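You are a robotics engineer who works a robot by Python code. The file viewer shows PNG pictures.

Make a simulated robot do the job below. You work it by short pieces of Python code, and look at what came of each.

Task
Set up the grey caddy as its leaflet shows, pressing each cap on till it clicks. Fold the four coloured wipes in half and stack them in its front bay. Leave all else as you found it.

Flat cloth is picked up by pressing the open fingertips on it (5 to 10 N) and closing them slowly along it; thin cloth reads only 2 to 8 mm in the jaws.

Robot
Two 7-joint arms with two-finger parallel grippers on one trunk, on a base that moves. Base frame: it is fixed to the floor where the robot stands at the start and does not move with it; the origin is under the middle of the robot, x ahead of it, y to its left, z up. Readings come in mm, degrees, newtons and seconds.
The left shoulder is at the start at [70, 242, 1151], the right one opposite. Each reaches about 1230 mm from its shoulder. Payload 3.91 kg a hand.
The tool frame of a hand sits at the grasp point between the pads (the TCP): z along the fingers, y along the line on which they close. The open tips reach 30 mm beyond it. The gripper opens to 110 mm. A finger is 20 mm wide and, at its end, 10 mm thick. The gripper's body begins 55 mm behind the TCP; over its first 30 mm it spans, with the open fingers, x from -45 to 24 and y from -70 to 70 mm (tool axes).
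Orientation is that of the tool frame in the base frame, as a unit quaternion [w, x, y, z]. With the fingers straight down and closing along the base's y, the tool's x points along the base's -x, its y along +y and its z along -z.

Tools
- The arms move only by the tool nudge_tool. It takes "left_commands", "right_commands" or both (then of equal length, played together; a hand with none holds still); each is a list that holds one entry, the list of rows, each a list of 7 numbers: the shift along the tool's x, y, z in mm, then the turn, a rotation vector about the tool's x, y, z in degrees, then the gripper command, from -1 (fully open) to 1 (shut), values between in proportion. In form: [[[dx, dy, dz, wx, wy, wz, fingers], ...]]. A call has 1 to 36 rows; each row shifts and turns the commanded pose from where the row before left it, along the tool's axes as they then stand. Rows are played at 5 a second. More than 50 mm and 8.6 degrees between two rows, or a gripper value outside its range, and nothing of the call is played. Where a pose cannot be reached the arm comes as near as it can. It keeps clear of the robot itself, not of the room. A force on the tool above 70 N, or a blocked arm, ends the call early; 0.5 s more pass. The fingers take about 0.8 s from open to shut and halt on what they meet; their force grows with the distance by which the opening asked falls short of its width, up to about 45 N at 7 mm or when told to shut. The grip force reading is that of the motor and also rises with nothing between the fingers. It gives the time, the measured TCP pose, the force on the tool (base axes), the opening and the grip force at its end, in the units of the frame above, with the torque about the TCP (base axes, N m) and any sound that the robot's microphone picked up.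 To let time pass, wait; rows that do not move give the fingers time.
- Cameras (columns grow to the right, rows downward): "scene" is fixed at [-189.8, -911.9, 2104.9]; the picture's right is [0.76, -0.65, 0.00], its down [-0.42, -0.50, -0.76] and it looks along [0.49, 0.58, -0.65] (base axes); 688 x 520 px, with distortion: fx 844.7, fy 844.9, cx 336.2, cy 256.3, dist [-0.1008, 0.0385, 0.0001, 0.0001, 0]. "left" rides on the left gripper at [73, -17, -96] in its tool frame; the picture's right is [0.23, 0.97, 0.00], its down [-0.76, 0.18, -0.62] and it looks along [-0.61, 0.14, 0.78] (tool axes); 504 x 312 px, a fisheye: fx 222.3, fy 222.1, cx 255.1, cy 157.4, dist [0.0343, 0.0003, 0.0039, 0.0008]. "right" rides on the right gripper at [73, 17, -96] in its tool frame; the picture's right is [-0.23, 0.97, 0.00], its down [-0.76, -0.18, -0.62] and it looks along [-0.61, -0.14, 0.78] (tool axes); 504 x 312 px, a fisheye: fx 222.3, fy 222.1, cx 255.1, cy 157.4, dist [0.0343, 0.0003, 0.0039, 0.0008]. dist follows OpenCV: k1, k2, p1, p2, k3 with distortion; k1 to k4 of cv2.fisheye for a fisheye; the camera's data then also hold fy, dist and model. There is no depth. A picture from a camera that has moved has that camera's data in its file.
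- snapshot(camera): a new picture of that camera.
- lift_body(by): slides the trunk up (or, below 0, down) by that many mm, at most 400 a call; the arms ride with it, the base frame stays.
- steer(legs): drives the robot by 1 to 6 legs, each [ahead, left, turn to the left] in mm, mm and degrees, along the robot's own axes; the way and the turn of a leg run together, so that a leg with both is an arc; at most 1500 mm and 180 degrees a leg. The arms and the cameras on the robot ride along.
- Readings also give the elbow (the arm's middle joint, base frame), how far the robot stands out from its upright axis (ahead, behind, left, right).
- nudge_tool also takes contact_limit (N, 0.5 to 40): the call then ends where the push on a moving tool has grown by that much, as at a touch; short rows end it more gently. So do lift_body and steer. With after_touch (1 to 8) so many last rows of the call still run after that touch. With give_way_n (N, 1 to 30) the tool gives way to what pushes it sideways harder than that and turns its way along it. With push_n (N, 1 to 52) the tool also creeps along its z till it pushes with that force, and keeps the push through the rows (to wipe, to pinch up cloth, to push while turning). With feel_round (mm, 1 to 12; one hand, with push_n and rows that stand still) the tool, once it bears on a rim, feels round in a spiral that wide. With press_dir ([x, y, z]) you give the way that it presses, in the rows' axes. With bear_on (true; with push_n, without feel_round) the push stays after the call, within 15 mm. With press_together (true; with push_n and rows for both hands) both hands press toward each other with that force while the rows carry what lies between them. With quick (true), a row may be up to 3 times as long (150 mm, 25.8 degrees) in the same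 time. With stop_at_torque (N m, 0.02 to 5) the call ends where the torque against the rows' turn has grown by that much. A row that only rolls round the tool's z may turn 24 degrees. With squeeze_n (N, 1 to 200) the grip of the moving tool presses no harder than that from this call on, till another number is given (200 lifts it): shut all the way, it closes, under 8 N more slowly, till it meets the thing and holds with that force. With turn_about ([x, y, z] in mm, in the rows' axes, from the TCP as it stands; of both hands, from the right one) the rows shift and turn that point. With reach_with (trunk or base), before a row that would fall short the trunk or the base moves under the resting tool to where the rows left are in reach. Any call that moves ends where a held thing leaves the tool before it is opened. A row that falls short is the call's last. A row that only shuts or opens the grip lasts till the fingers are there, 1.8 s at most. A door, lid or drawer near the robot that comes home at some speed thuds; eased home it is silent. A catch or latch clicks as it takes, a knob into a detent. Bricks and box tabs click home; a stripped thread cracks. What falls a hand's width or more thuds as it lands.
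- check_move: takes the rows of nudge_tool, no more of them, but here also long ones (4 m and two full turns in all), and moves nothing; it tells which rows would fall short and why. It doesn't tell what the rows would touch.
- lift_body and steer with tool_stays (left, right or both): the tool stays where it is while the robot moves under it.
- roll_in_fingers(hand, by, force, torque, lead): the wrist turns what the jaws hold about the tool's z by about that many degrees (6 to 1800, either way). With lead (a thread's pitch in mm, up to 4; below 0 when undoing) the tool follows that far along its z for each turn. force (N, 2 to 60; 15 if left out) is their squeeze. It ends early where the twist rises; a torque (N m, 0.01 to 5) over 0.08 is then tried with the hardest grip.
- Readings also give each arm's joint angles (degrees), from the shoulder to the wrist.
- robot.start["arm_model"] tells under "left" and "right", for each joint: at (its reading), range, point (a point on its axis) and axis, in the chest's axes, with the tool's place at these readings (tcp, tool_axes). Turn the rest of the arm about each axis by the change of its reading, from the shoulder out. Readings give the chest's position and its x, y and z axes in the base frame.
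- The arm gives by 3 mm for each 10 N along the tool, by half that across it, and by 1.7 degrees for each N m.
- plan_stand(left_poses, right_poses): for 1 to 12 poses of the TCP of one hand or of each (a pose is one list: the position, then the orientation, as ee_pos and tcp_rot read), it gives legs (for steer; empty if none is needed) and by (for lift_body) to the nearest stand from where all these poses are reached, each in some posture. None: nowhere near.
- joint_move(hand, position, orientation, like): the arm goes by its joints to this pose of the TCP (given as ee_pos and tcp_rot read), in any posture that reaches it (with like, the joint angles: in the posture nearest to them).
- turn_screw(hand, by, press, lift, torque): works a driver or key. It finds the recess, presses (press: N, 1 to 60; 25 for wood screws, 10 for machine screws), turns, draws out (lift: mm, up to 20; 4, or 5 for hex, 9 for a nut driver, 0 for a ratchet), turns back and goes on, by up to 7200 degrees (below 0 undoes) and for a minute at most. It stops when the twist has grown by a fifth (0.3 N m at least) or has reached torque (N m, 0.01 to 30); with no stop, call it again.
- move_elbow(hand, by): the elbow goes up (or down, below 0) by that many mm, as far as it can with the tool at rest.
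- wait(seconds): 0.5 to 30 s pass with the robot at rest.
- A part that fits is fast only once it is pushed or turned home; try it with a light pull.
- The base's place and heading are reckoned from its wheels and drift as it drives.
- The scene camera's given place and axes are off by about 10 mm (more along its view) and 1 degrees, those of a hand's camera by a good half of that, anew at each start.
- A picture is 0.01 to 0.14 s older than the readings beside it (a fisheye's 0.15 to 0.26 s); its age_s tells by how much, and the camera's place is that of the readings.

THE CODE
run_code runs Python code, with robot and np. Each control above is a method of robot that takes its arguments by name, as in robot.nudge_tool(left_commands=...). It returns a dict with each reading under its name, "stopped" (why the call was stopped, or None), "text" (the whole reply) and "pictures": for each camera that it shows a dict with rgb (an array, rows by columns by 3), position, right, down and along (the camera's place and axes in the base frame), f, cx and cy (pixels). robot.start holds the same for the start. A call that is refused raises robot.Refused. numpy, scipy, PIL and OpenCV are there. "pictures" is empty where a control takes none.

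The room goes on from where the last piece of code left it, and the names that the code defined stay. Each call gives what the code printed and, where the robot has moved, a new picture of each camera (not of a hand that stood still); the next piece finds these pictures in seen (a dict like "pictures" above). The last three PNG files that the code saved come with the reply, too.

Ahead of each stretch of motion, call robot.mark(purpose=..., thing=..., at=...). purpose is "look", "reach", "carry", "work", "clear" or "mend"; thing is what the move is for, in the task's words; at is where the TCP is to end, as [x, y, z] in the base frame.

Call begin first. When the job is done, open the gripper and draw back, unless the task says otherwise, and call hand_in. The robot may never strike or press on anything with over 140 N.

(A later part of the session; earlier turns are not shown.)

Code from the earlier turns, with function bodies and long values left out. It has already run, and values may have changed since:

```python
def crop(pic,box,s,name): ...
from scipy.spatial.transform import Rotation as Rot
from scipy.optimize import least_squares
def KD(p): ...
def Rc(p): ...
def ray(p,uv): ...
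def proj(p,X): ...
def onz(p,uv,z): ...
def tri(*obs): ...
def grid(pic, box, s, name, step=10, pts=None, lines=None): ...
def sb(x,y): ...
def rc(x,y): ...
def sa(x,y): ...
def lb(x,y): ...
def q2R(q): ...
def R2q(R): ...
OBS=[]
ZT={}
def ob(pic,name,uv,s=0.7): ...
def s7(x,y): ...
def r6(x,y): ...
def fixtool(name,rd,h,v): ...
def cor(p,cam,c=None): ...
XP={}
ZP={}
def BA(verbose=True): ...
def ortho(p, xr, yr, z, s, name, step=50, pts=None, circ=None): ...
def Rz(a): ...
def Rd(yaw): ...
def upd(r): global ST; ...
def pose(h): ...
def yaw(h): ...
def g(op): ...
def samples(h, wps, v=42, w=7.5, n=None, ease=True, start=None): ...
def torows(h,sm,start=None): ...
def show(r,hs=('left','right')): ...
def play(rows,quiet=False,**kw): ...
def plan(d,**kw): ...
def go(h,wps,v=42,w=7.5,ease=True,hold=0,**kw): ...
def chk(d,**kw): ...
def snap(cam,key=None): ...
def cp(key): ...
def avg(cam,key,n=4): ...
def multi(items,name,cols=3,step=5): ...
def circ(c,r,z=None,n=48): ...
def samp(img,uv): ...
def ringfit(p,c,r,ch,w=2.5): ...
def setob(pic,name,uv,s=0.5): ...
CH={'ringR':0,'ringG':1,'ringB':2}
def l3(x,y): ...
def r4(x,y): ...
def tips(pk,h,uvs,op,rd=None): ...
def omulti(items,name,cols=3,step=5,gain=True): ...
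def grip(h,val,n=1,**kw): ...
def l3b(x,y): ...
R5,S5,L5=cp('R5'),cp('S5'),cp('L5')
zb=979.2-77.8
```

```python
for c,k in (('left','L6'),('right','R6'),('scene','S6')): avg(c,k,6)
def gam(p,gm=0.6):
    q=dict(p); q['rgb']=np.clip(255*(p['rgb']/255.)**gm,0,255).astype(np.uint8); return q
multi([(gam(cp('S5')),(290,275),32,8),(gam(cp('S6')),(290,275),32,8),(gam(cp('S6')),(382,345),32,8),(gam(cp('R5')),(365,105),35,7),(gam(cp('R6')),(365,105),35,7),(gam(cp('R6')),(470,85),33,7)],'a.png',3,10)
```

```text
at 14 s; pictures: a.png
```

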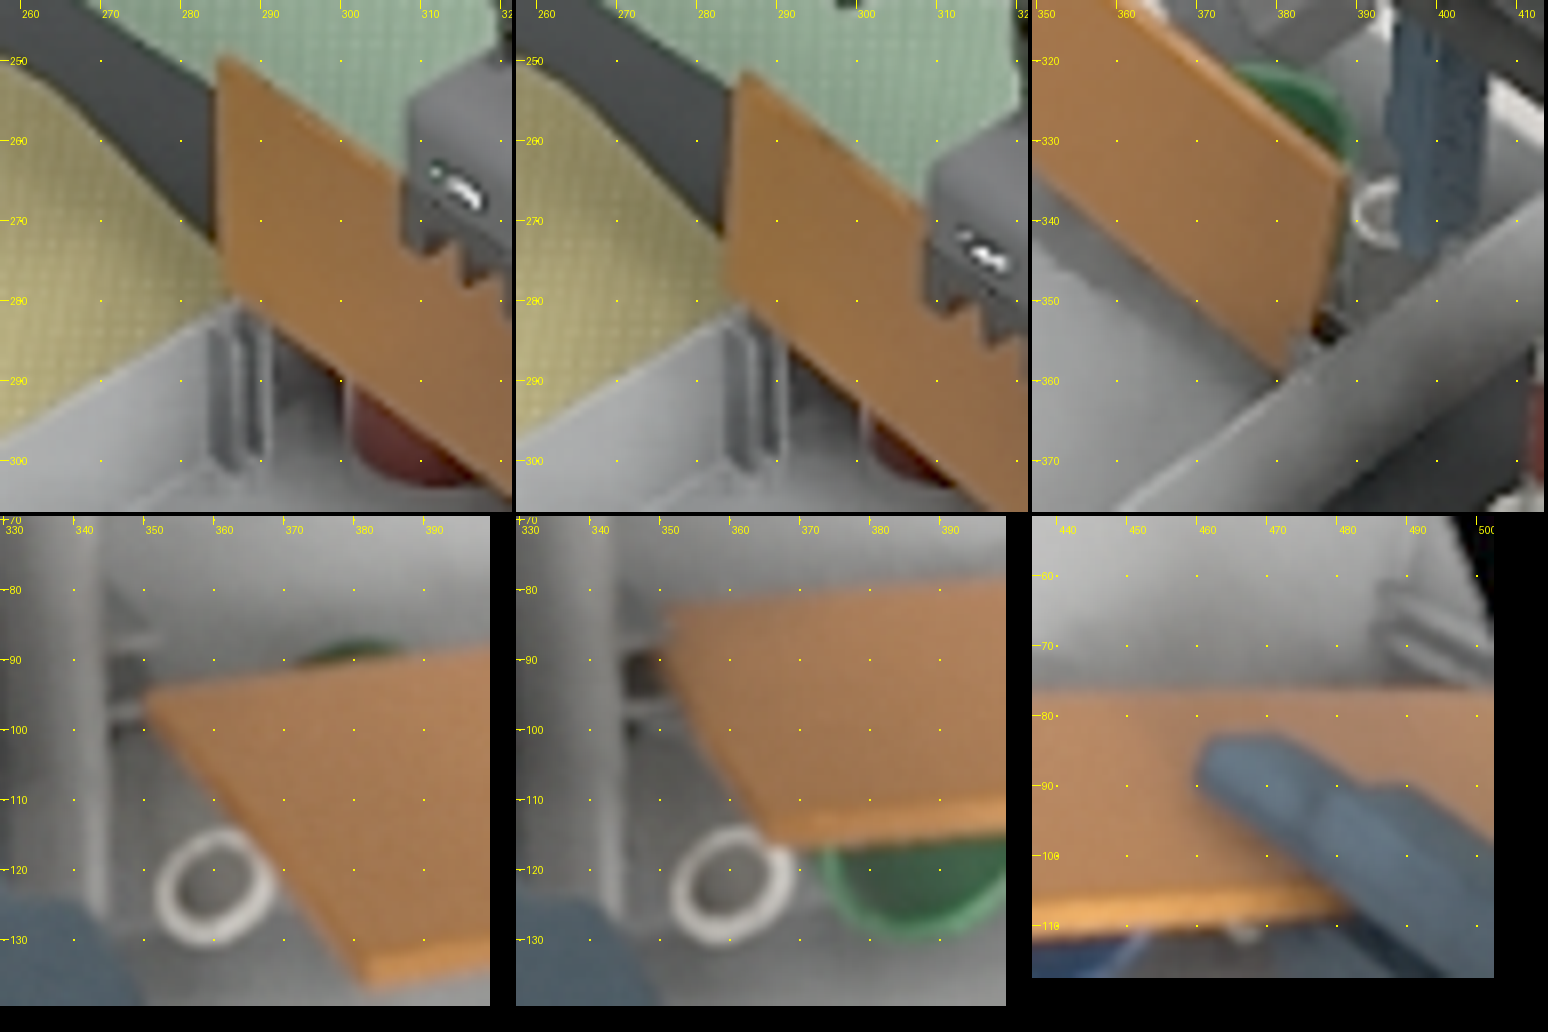

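```python
def orange(p):
    a=p['rgb'].astype(float)+4; return (a[...,0]-a[...,1])/(a.sum(2))*100
def divpts(x):
    # x: cx,cy,cz(centre),yaw,roll(about x),pitch,L
    R=Rz(x[3])@Rot.from_euler('x',x[4],degrees=True).as_matrix()@Rot.from_euler('y',x[5],degrees=True).as_matrix()
    return lambda a,b,c: np.array(x[:3])+R@np.array([a*2.5,b*x[6]/2,c*40.])
def edgefind(p,img,A,B,ts,rng=3.5):
    out=[]
    for t in ts:
        u=proj(p,A+(B-A)*t); u2=proj(p,A+(B-A)*(t+.01)); d=(u2-u)/np.linalg.norm(u2-u); n=np.array([-d[1],d[0]])
        s=np.arange(-rng,rng+.01,.1); pr=np.mean([samp(img,u+d*k+np.outer(s,n)) for k in(-1,0,1)],0)
        gr=np.abs(np.gradient(pr)); i=np.argmax(gr); wv=np.clip(gr-.5*gr[i],0,None); out.append(u+n*(s*wv).sum()/wv.sum())
    return np.array(out)
def divlines(x):
    f=divpts(x); E=[((-1,-1,-1),(-1,1,-1)),((-1,1,-1),(-1,1,1)),((-1,1,1),(-1,-1,1)),((-1,-1,1),(-1,-1,-1)),((1,1,1),(1,-1,1)),((1,-1,1),(1,-1,-1)),((1,1,1),(-1,1,1)),((1,-1,1),(-1,-1,1))]
    return [np.linspace(f(*a),f(*b),20) for a,b in E]
def divfit(x0,spec,prior=None):
    x=np.array(x0,float)
    for it in range(3):
        f=divpts(x); data=[]
        for k,a,b,t0,t1 in spec:
            p=cp(k); data.append((p,a,b,ray(p,edgefind(p,orange(p),f(*a),f(*b),np.linspace(t0,t1,8))),p['f']))
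        def res(x):
            f=divpts(x); r=[]
            for p,a,b,d,ff in data:
                n=np.cross(f(*a)-p['position'],f(*b)-p['position']); r.append(d@n/np.linalg.norm(n)*ff)
            r.append([(x[5])/.2,(x[6]-298.5)/2]); return np.concatenate(r)
        s=least_squares(res,x,loss='soft_l1',f_scale=.4); x=s.x
    print(x,'res',res(x)[:-2].reshape(-1,8).mean(1)); return x
BOT=((-1,-1,-1),(-1,1,-1));LEF=((-1,1,-1),(-1,1,1));TOPB=((1,-1,1),(1,1,1));RIGB=((1,-1,-1),(1,-1,1))
x5=divfit([651.6,51.6,941.5,4,0,0,298.5],[('S5',*BOT,.05,.3),('S5',*BOT,.35,.6),('S5',*LEF,.2,.9),('S5',*TOPB,.78,.97),('S5',*TOPB,.2,.4),('S5',*RIGB,.1,.7),('R5',*BOT,.02,.8),('R5',*TOPB,.02,.4),('R5',*RIGB,.1,.9),('L5',*BOT,.6,.72),('L5',*TOPB,.62,.73)])
x6=divfit([651.5,54,922.5,4.3,5,0,298.5],[('S6',*BOT,.05,.3),('S6',*BOT,.35,.6),('S6',*LEF,.2,.9),('S6',*TOPB,.78,.97),('S6',*TOPB,.05,.4),('S6',*RIGB,.4,.9),('R6',*BOT,.05,.8),('R6',*TOPB,.02,.4),('R6',*RIGB,.5,.9),('L6',*BOT,.6,.72),('L6',*TOPB,.62,.73)])
for x in (x5,x6):
    f=divpts(x); print('bottom L',f(0,1,-1),'bottom R',f(0,-1,-1))
multi([(gam(cp('S5')),(290,275),32,8,None,divlines(x5)),(gam(cp('S6')),(290,275),32,8,None,divlines(x6)),(gam(cp('S6')),(382,345),32,8,None,divlines(x6)),(gam(cp('R5')),(365,105),35,7,None,divlines(x5)),(gam(cp('R6')),(365,105),35,7,None,divlines(x6)),(gam(cp('L6')),(270,70),62,4,None,divlines(x6))],'a.png',3,10)
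```

```text
[654.5   57.47 937.16   4.55   0.44   0.48 302.41] res [-0.61 -0.51 -0.01  0.03 -0.61 -0.56  0.09  1.66  0.4   0.01 -0.2 ]
[653.5   59.3  919.73   4.32   5.74   0.67 302.84] res [-0.43 -0.31 -0.04 -0.02 -0.18 -0.22  0.11  0.89  0.17 -0.05  0.03]
bottom L [642.16 208.47 898.32] bottom R [666.14 -92.98 896.01]
bottom L [641.38 213.48 895.07] bottom R [664.08 -86.98 864.79]
at 14 s; pictures: a.png
```

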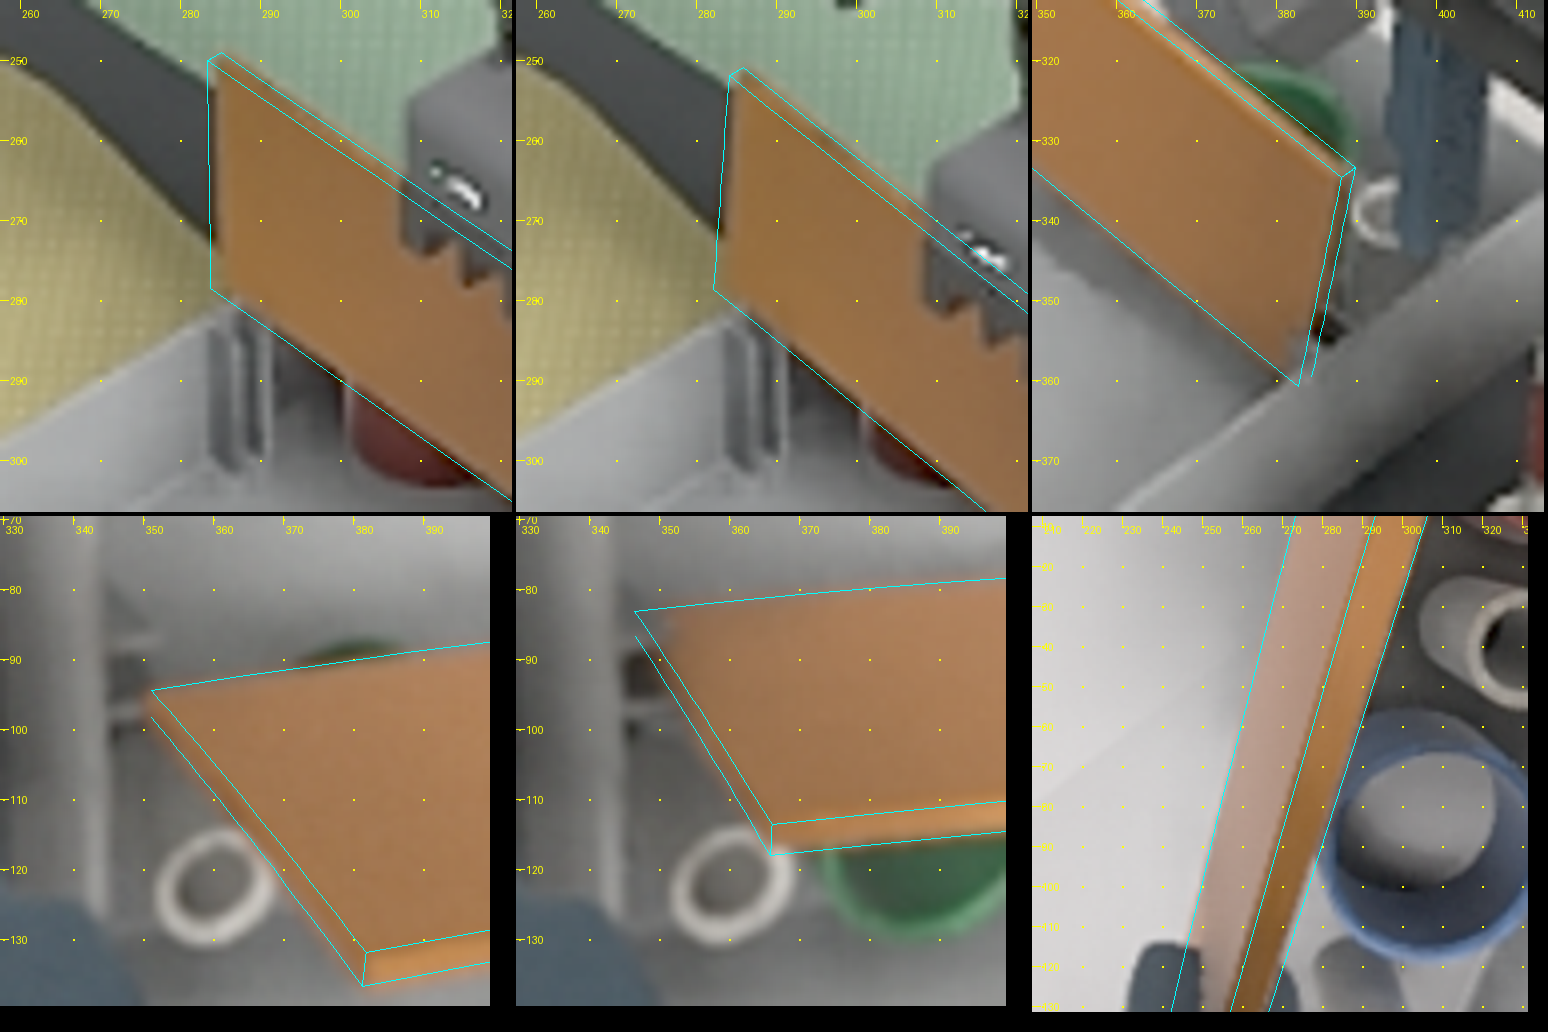

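```python
def Rax(ax,a): ax=np.array(ax,float); return Rot.from_rotvec(np.radians(a)*ax/np.linalg.norm(ax)).as_matrix()
U=Rz(4.25)@np.array([1,0,0.]); V=Rz(4.25)@np.array([0,1,0.])
p,R=pose('left'); Lc=np.array([651.5,51.7,896.])+V*157.0
Q=Rax(U,-3.6); p1=Lc+Q@(p-Lc)-V*7.3+[0,0,-1.0]
print(p,p1)
robot.mark(purpose='mend',thing='divider of the caddy',at=list(map(float,p1)))
r=go('left',[(p1,Q@R)],v=4,w=1.2,ease=False,contact_limit=4)
for c,k in (('left','L7'),('right','R7'),('scene','S7')): avg(c,k,6)
multi([(gam(cp('S7')),(288,280),16,16),(gam(cp('S7')),(384,350),16,16),(gam(cp('R7')),(352,95),16,16),(gam(cp('S6')),(288,280),16,16),(gam(cp('S1')),(288,280),16,16),(gam(cp('R1')),(352,95),16,16)],'a.png',3,5)
```

```text
[651.5  51.7 960.1] [651.72  48.74 968.83]
t 15.4 stopped: None
  left [651.7  47.8 969.4] yaw -85.9 tilt [ 0.2 -2.1] F [-0.2, 0.0, -1.0] T [-0.02, 0.03, -0.03] op 4.5 gf 45.4 elb [522.0, 538.0, 1099.0] q [82.7, 36.9, -79.7, 118.1, 87.1, -95.6, -5.4]
  > left joints allow a turn about the tool's z of: [160.0, -180.0]
at 15 s; pictures: scene, left, a.png
```

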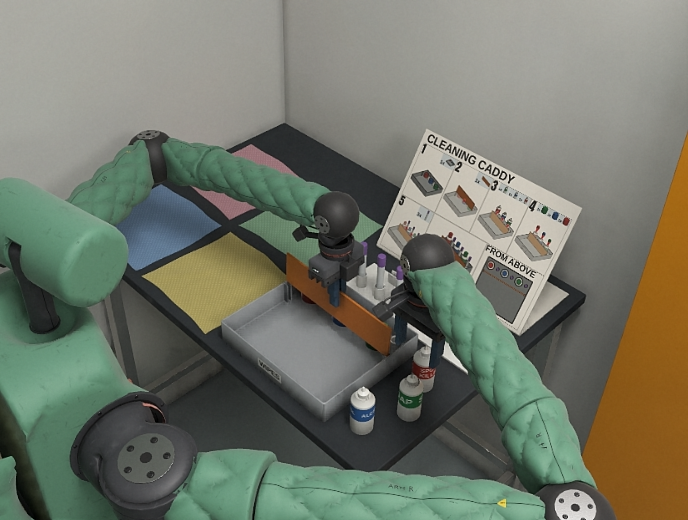

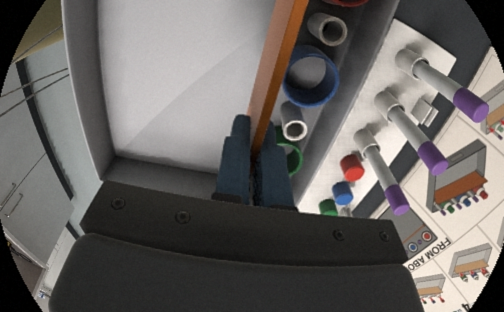

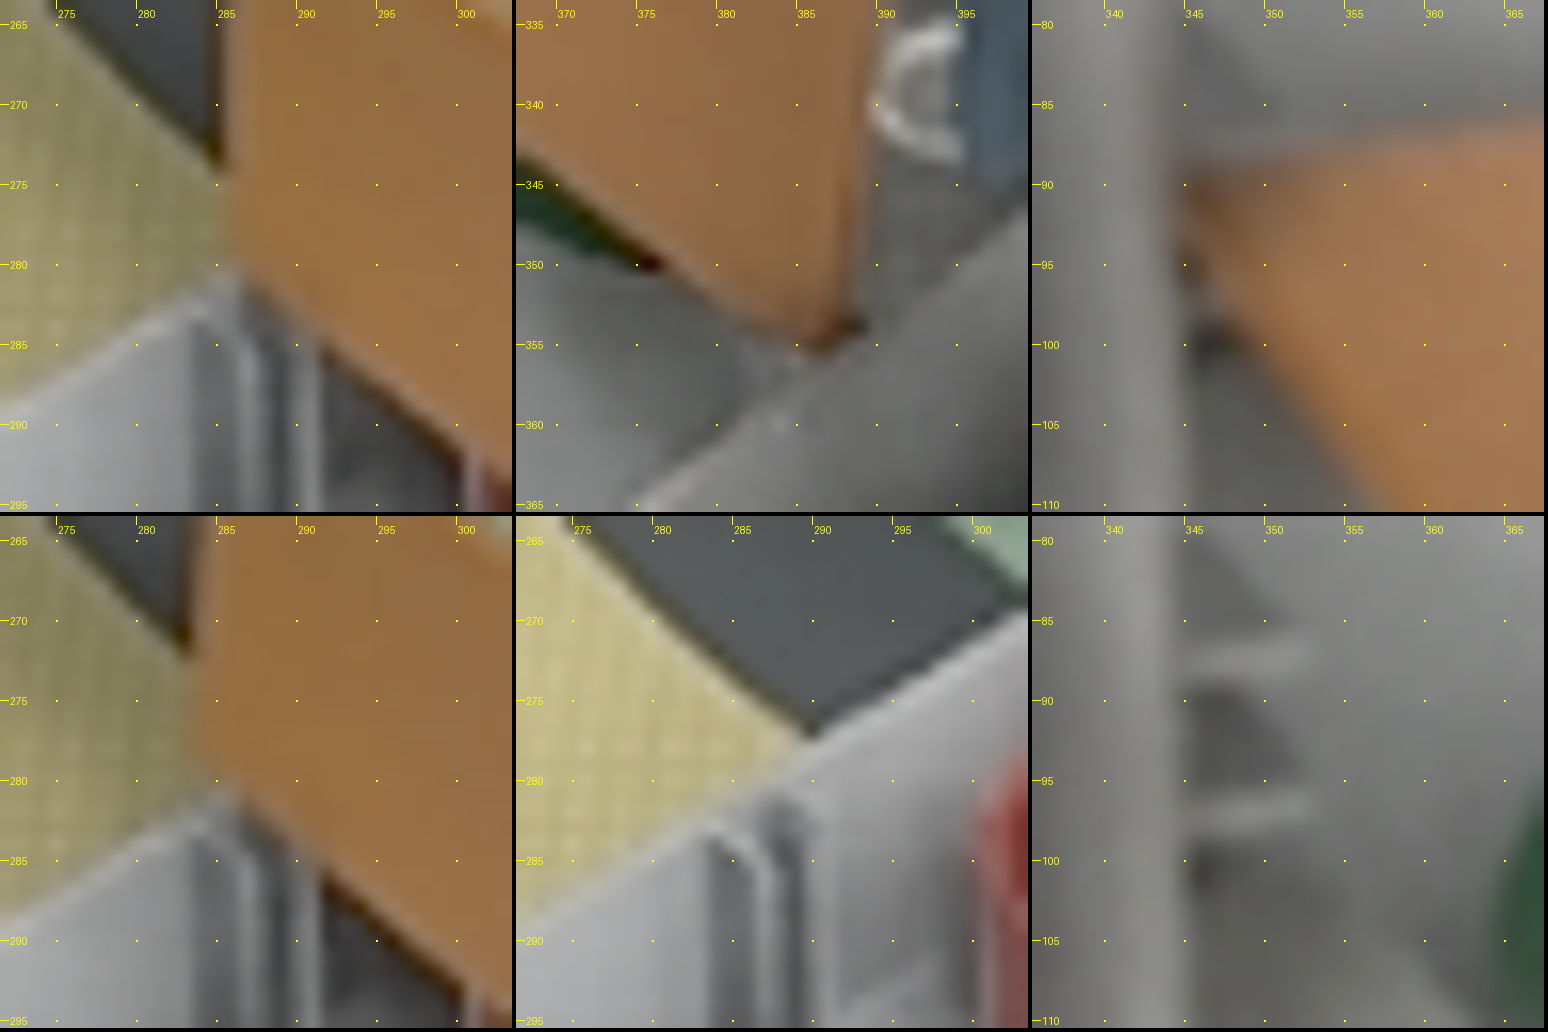

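```python
p,R=pose('left'); Rcn=np.array([p[0],p[1],887.])-V*146.5
Q=Rax(U,-1.6); p1=Rcn+Q@(p-Rcn)+V*0.1+[0,0,-2]
print(p1)
robot.mark(purpose='carry',thing='divider of the caddy',at=[651.7,49.5,920])
r=go('left',[(p1,Q@R)],v=2,w=.5,ease=False,contact_limit=2.5)
if not r['stopped']:
    p,R=pose('left'); r=go('left',[(p+[0,0.3,-48],None)],v=5,ease=False,contact_limit=5)
avg('scene','S8',3);avg('right','R8',3)
multi([(gam(cp('S8')),(290,285),24,11),(gam(cp('S8')),(384,350),24,11),(gam(cp('R8')),(358,95),24,11)],'a.png',3,5)
```

```text
[651.53  50.14 963.28]
t 17.2 stopped: None
  left [651.6  50.  961.7] yaw -85.9 tilt [ 0.3 -3.6] F [-0.3, -0.4, -1.1] T [0.03, 0.06, 0.01] op 4.5 gf 45.1 elb [517.0, 544.0, 1092.0] q [81.7, 37.6, -79.5, 118.4, 86.6, -94.2, -6.0]
  > left joints allow a turn about the tool's z of: [160.0, -180.0]
t 19.9 stopped: stopped in row 10 (left hand): the force on the tool changed by as much as was asked; the commanded pose now lies on the row's line, as far along as the tool got
  left [651.5  49.8 920.9] yaw -85.9 tilt [ 0.3 -4. ] F [0.4, -0.7, 0.3] T [-0.2, 0.02, -0.01] op 4.5 gf 45.4 elb [512.0, 546.0, 1068.0] q [78.7, 37.9, -80.8, 118.3, 83.2, -91.9, -6.6]
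  > left joints allow a turn about the tool's z of: [160.0, -180.0]
  > stopped in row 10 (left hand): the force on the tool changed by as much as was asked; the commanded pose now lies on the row's line, as far along as the tool got
at 20 s; pictures: scene, left, a.png
```

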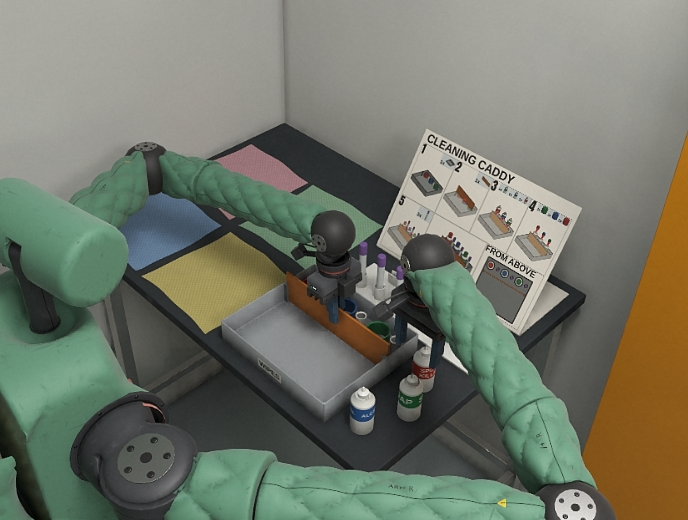

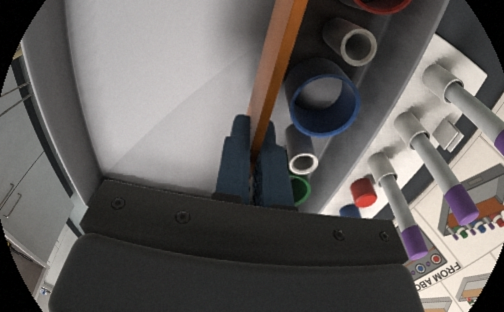

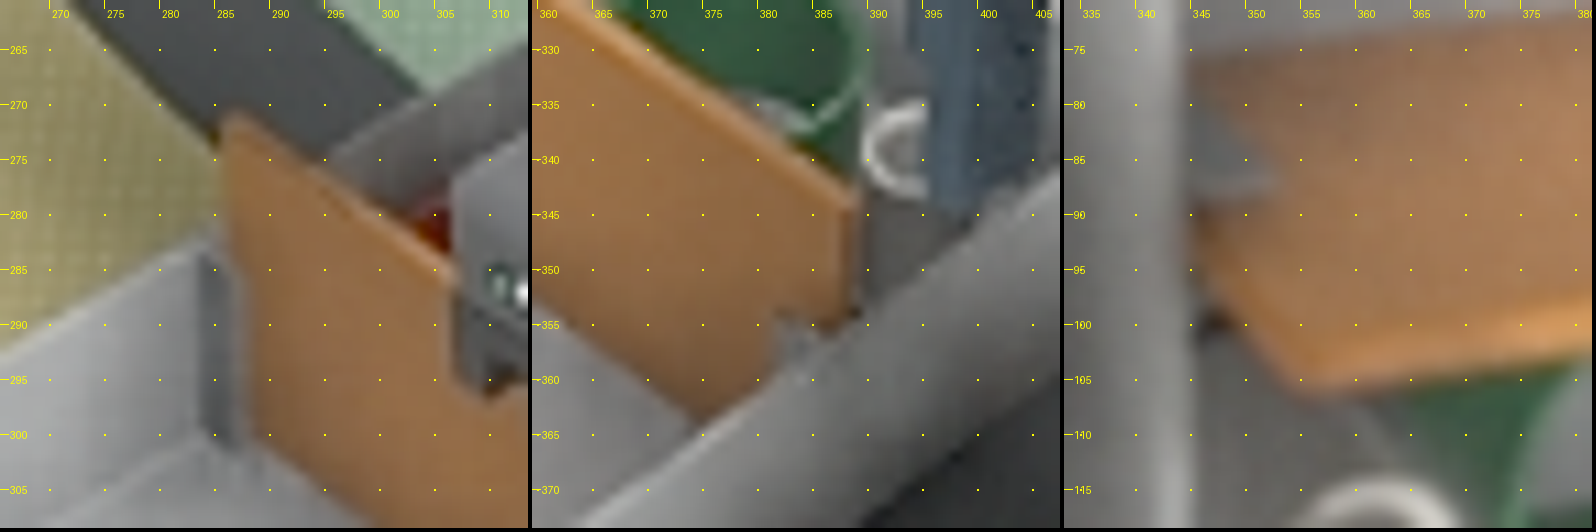

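```python
robot.mark(purpose='work',thing='divider of the caddy',at=[651.5,49.8,917])
p,R=pose('left'); r=go('left',[(p+[0,0.3,-8],Rax(U,0.3)@R)],v=2,ease=False,contact_limit=16)
```

```text
t 21.7 stopped: stopped in row 5 (left hand): the force on the tool changed by as much as was asked; the commanded pose now lies on the row's line, as far along as the tool got
  left [651.5  50.1 920.3] yaw -85.9 tilt [ 0.2 -4.1] F [-1.1, 0.0, 1.2] T [-0.33, 0.05, -0.01] op 4.5 gf 44.9 elb [511.0, 546.0, 1067.0] q [78.6, 37.9, -80.7, 118.2, 83.1, -91.9, -6.7]
  > left joints allow a turn about the tool's z of: [160.0, -180.0]
  > stopped in row 5 (left hand): the force on the tool changed by as much as was asked; the commanded pose now lies on the row's line, as far along as the tool got
at 22 s; pictures: scene
```

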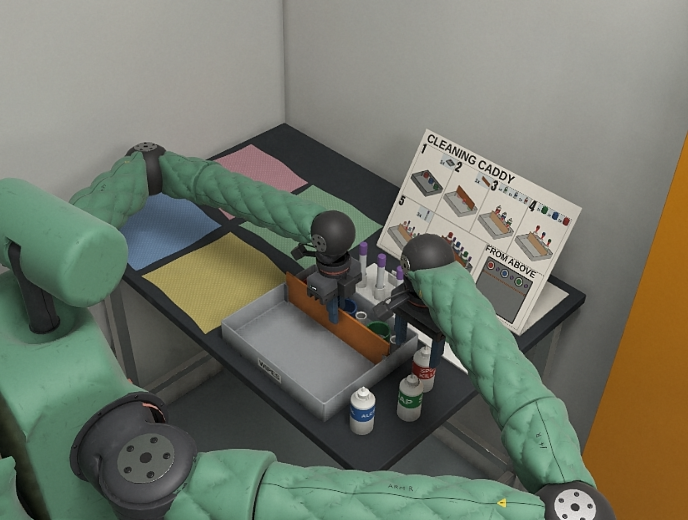

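```python
setob('R1','tipG',(253.0,87.8));setob('S0','tipB',(362.9,386.7));ZT['tipB']='tip'
BA(False)
print({n:XP[n] for n in('tipG','tipR','tipB','capR','capB','capG','penA','penB','penC','ringR','ringB','ringG','tubeA','tubeB','tubeC')},ZP)
def bott(c,z0=839.3): return [circ(c,22.3,z0),circ(c,22.3,z0+45),circ(c,22.3,z0+76),circ(c,10,z0+95),circ(c,2,z0+105)]
B=sum([bott(XP[n]) for n in('tipG','tipR','tipB')],[])
multi([(cp('R1'),(272,100),60,6,None,B),(cp('S0'),(395,390),52,7,None,B),(cp('L4'),(55,175),60,6,None,B),(cp('R0'),(325,30),30,12,None,B)],'a.png',2,10)
multi([(cp('L4'),(55,175),60,8),(cp('L2'),(55,200),60,8)],'b.png',2,10)
```

```text
{'tipG': array([ 625.7 , -198.99,  944.31]), 'tipR': array([ 698.69, -163.08,  943.96]), 'tipB': array([ 535.28, -163.43,  944.13]), 'capR': array([813.92, -22.23, 866.81]), 'capB': array([830.28, -74.55, 866.94]), 'capG': array([ 831.06, -118.1 ,  867.63]), 'penA': array([799.33, 131.92, 960.71]), 'penB': array([802.27,  76.69, 960.62]), 'penC': array([805.9 ,  21.33, 960.21]), 'ringR': array([691.58, 172.12, 877.79]), 'ringB': array([698.04,  74.22, 877.76]), 'ringG': array([704.94, -24.01, 877.82]), 'tubeA': array([694.23, 123.75, 886.09]), 'tubeB': array([701.39,  25.47, 885.65]), 'tubeC': array([709.01, -72.11, 885.25])} {'board': np.float64(843.6516340480052), 'captop': np.float64(867.1107909418911), 'divtop': np.float64(923.8154732263338), 'pentop': np.float64(960.5184257705077), 'rim': np.float64(891.735978944381), 'ringtop': np.float64(877.7897737522844), 'table': np.float64(838.8382277176511), 'tubetop': np.float64(885.6642621791941), 'tip': np.float64(944.1341210964814)}
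at 22 s; pictures: a.png, b.png
```

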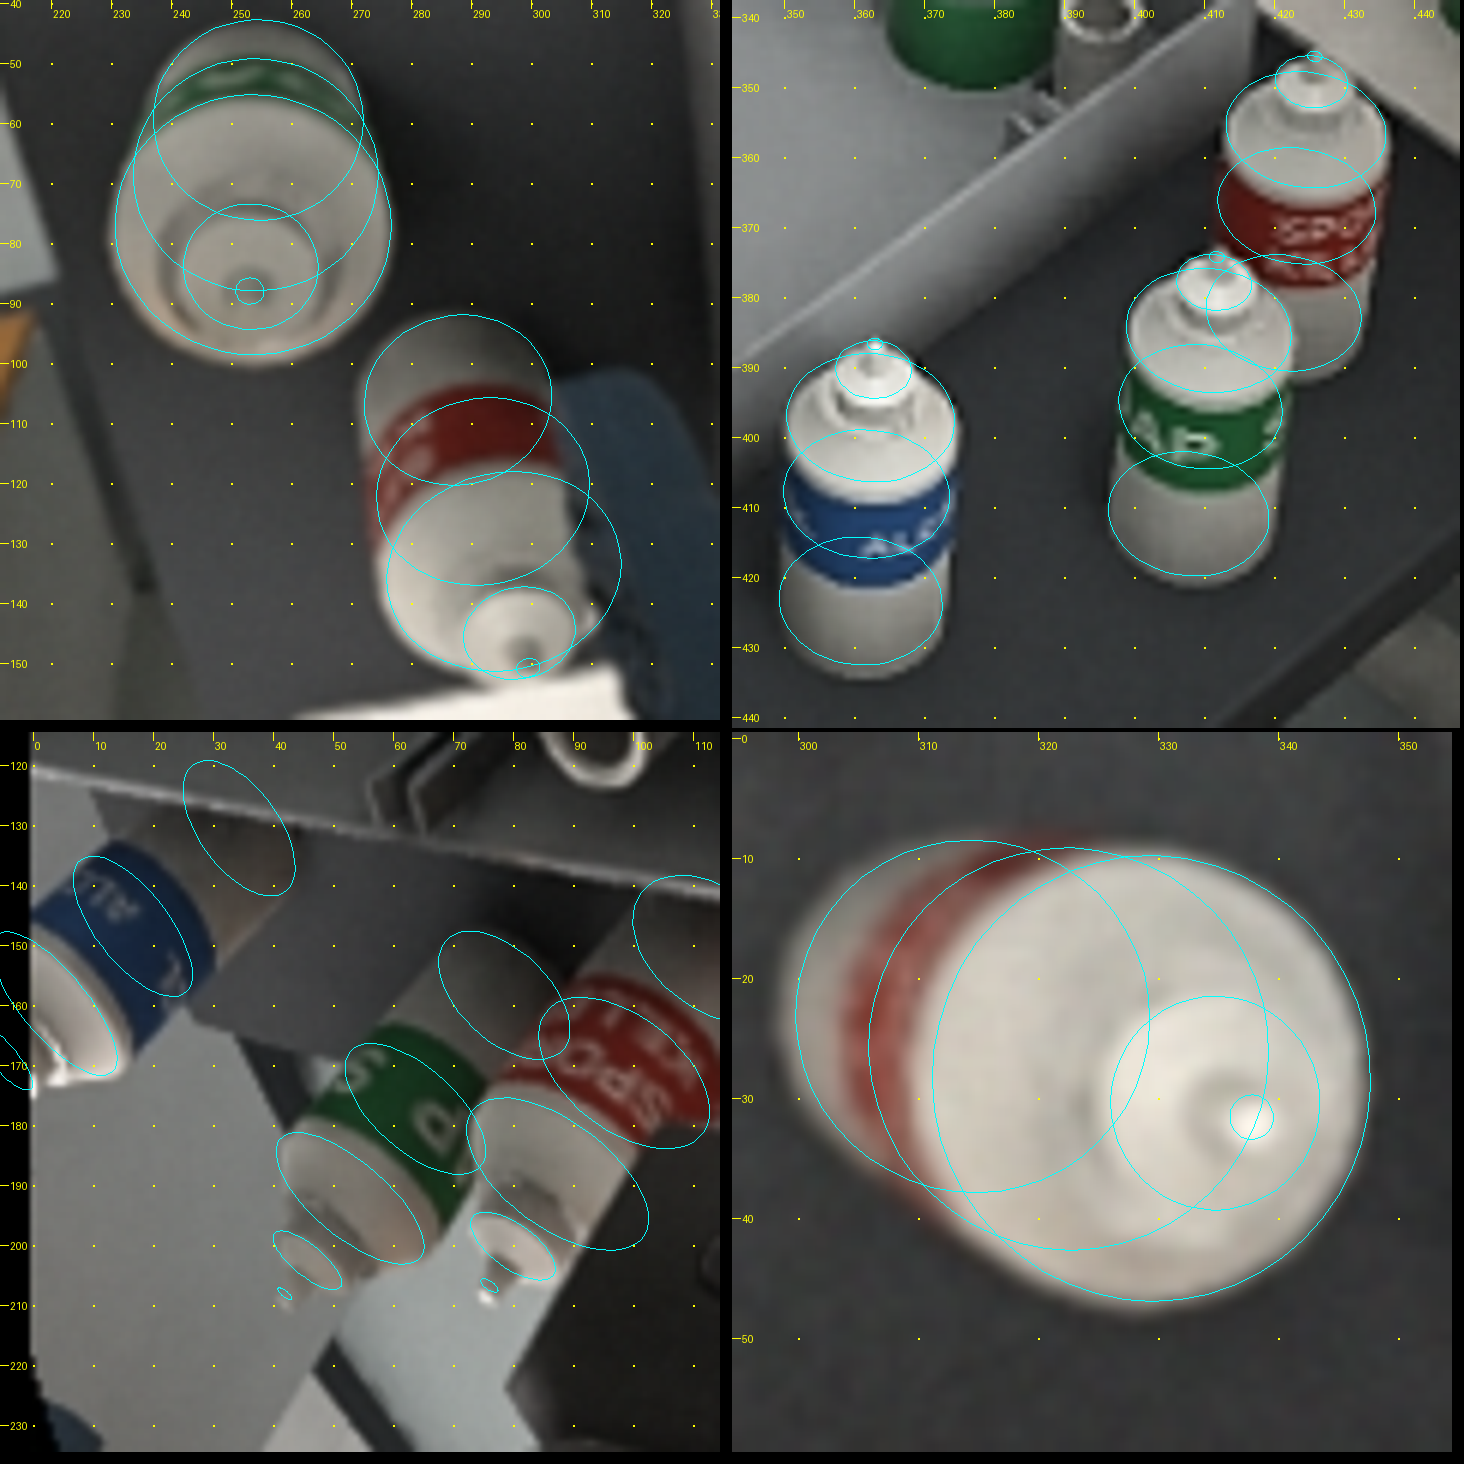

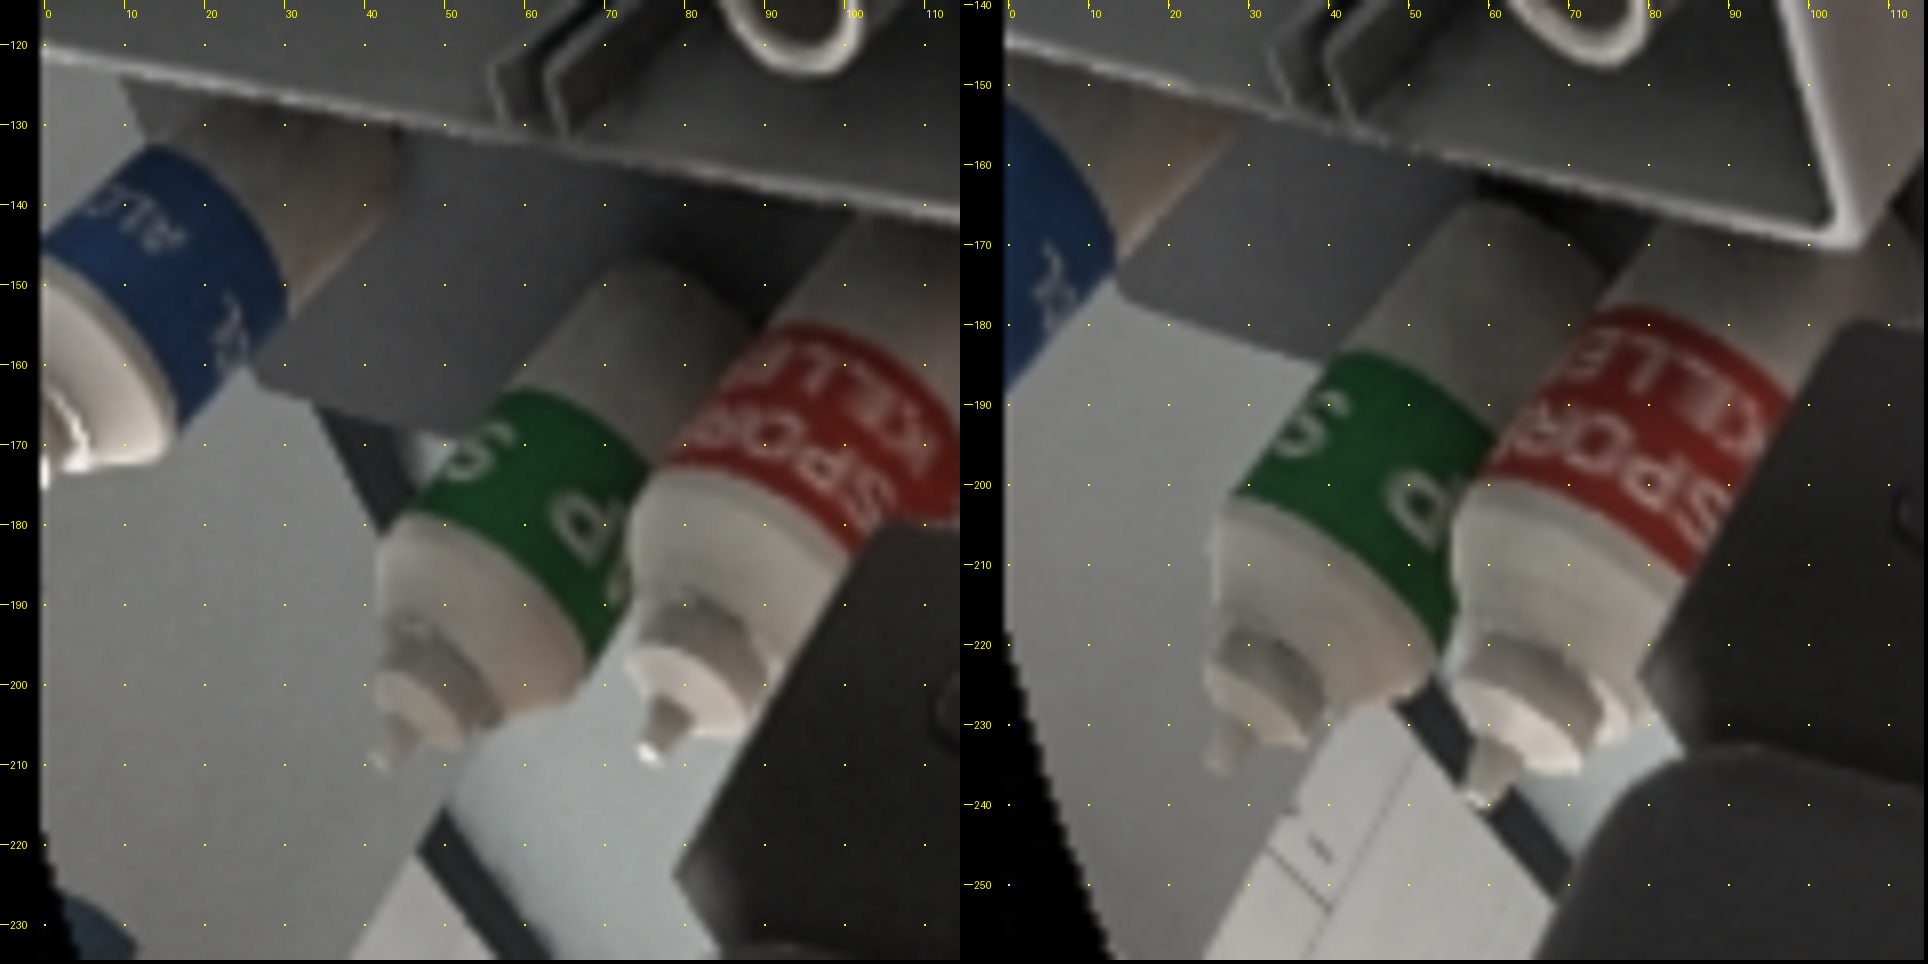

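```python
robot.mark(purpose='clear',thing='divider of the caddy',at=[780,310,1020])
grip('left',g(22),quiet=True)
p,R=pose('left')
robot.mark(purpose='reach',thing='green bottle',at=[625.7,-199,921])
r=play(plan({'left':[(p+[0,2,55],R,g(26)),((690,150,1020),-88,g(40)),((780,310,1020),-90,g(50))],'right':[((625.9,-199,985),4.25,g(66)),((625.9,-199,921),4.25)]}))
avg('right','R9',3)
r=grip('right',1,squeeze_n=22)
avg('right','R10',4); GP=pose('right'); avg('left','L10',3)
grid(cp('R10'),(130,0,400,230),5,'a.png',20,lines=bott(XP['tipG'],839))
```

```text
t 25.9 stopped: None
  left [ 779.8  310.4 1019.8] yaw -89.7 tilt [-0.1  0.1] F [0.1, -0.1, -0.1] T [0.0, 0.01, 0.0] op 48.5 gf 0.1 elb [419.0, 657.0, 1130.0] q [85.2, 53.7, -76.4, 103.2, 89.0, -99.9, -40.6]
  right [ 626.  -198.9  920.6] yaw 4.2 tilt [-0.2 -0. ] F [0.3, 0.2, 0.3] T [-0.04, 0.04, 0.01] op 68.0 gf 0.1 elb [418.0, -658.0, 1147.0] q [89.8, 54.0, -93.9, 124.8, -92.7, 86.6, -113.4]
  > left joints allow a turn about the tool's z of: [130.0, -210.0]
  > right joints allow a turn about the tool's z of: [280.0, -50.0]
t 29.2 stopped: None
  right [ 626.2 -198.7  921. ] yaw 4.4 tilt [-0.3 -0.1] F [0.3, -0.2, 0.5] T [0.03, 0.02, -0.01] op 0.0 gf 0.0 elb [419.0, -658.0, 1147.0] q [89.8, 53.9, -93.8, 124.7, -92.7, 86.8, -113.4]
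  > left_mean force: [0.08, -0.04, -0.01]
  > right_mean force: [0.16, 0.03, 0.5]
  > right joints allow a turn about the tool's z of: [280.0, -50.0]
at 29 s; pictures: scene, right, left, a.png
```

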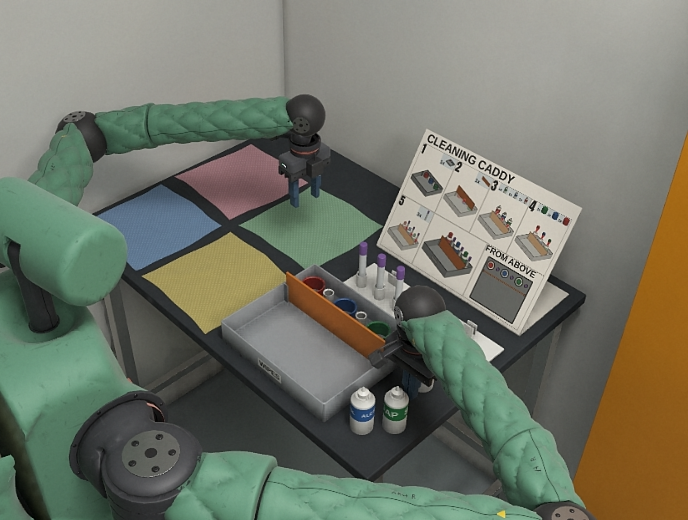

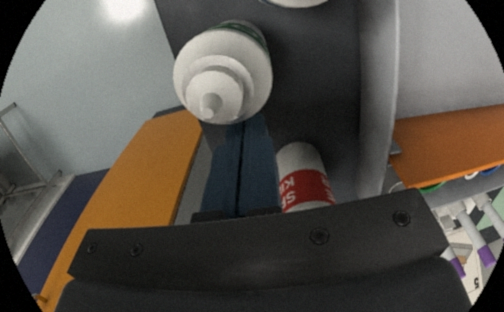

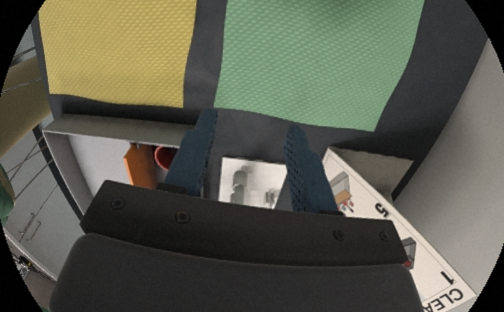

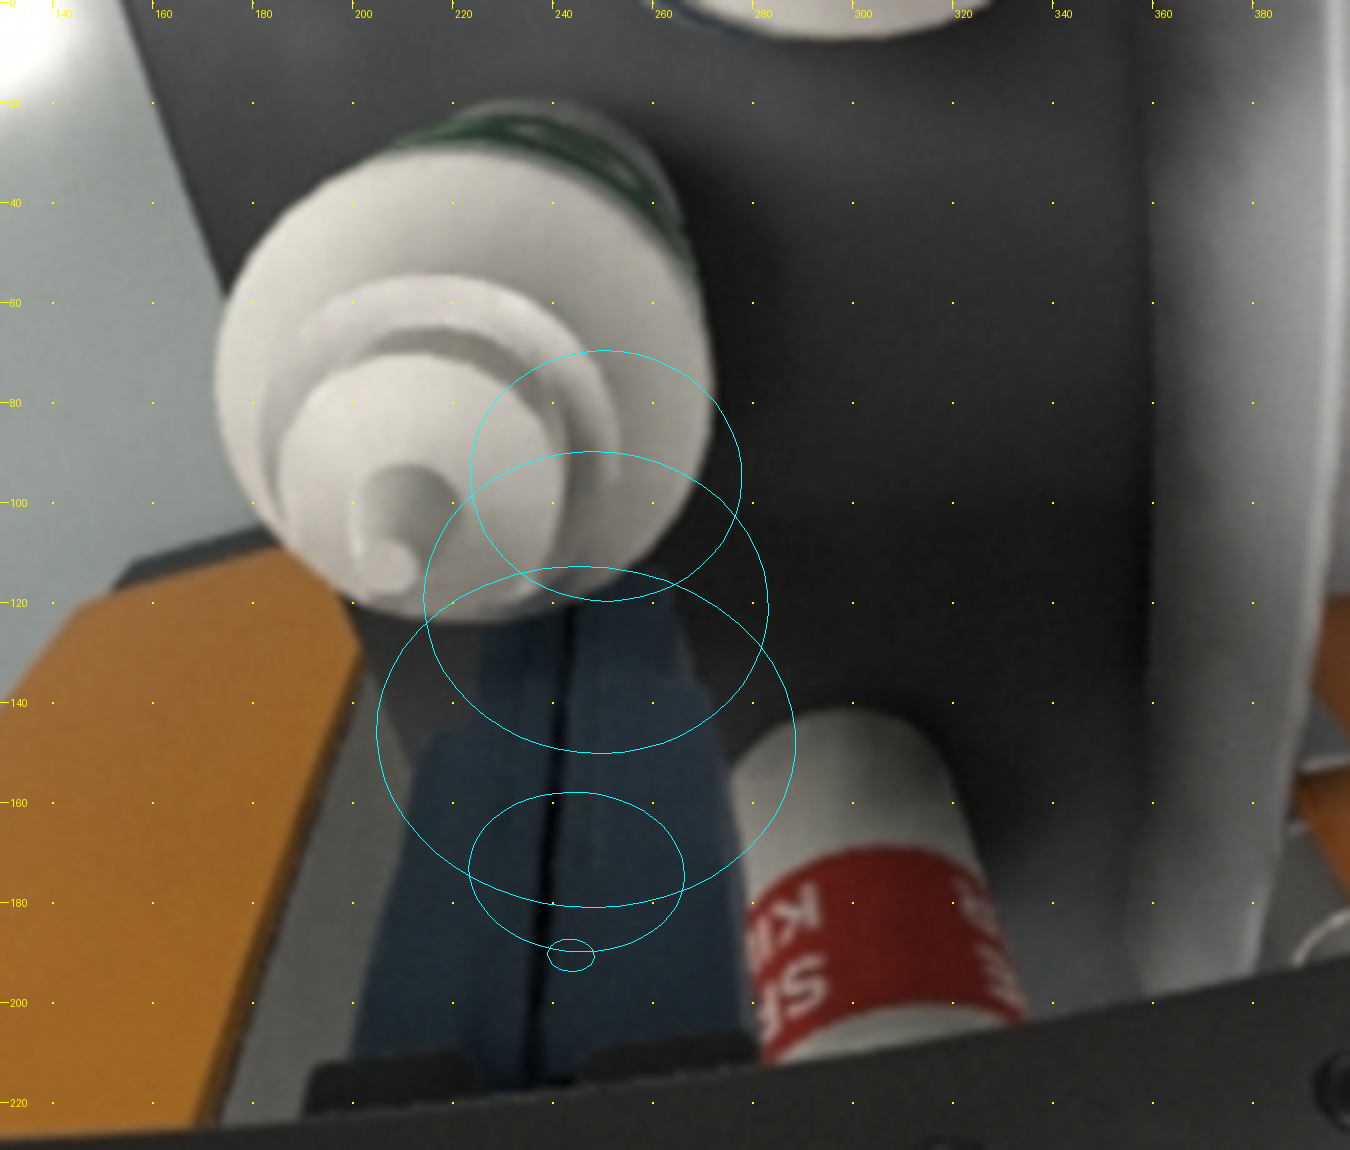

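```python
grid(cp('R9'),(130,0,400,230),5,'a.png',20,lines=bott(XP['tipG'],839))
avg('scene','S10',4)
print(tri((cp('R10'),(207.3,112.3)),(cp('S10'),(396,386))), onz(cp('R10'),(207.3,112.3),945.5))
grid(cp('S10'),(335,335,450,445),10,'b.png',10)
print(r['text'])
```

```text
(array([ 583.83, -202.61,  946.84]), [2.2, 2.2]) [ 586.75 -203.79  945.5 ]
time_s: 29.2
left_ee_pos: [779.9, 310.5, 1019.6]
left_tcp_rot: [-0.001, 0.705, 0.709, 0.0]
left_ft_force: [-0.1, 0.0, -0.1]
left_mean force: [0.08, -0.04, -0.01]
left_ft_torque: [-0.02, -0.02, 0.0]
left_opening: 48.5
left_gripper_force: 0.0
left_joint angles: [85.2, 53.7, -76.4, 103.2, 89.0, -99.9, -40.6]
left_elbow: [419.0, 657.0, 1130.0]
right_ee_pos: [626.2, -198.7, 921.0]
right_tcp_rot: [-0.003, -0.038, 0.999, -0.001]
right_ft_force: [0.3, -0.2, 0.5]
right_mean force: [0.16, 0.03, 0.5]
right_ft_torque: [0.03, 0.02, -0.01]
right_opening: 0.0
right_gripper_force: 0.0
right_joint angles: [89.8, 53.9, -93.8, 124.7, -92.7, 86.8, -113.4]
right_elbow: [419.0, -658.0, 1147.0]
right joints allow a turn about the tool's z of: [280.0, -50.0]
trunk travel left (down, up): [-596.0, 344.0]
robot x, y, heading: [0.5, -1.5, 0.1]
stands out: [840.0, 270.0, 750.0, 740.0]
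chest position: [10.7, 0.4, 1149.9]
chest axes: [[1.0, -0.0001, -0.0093], [0.0001, 1.0, -0.0004], [0.0093, 0.0004, 1.0]]
at 29 s; pictures: a.png, b.png
```

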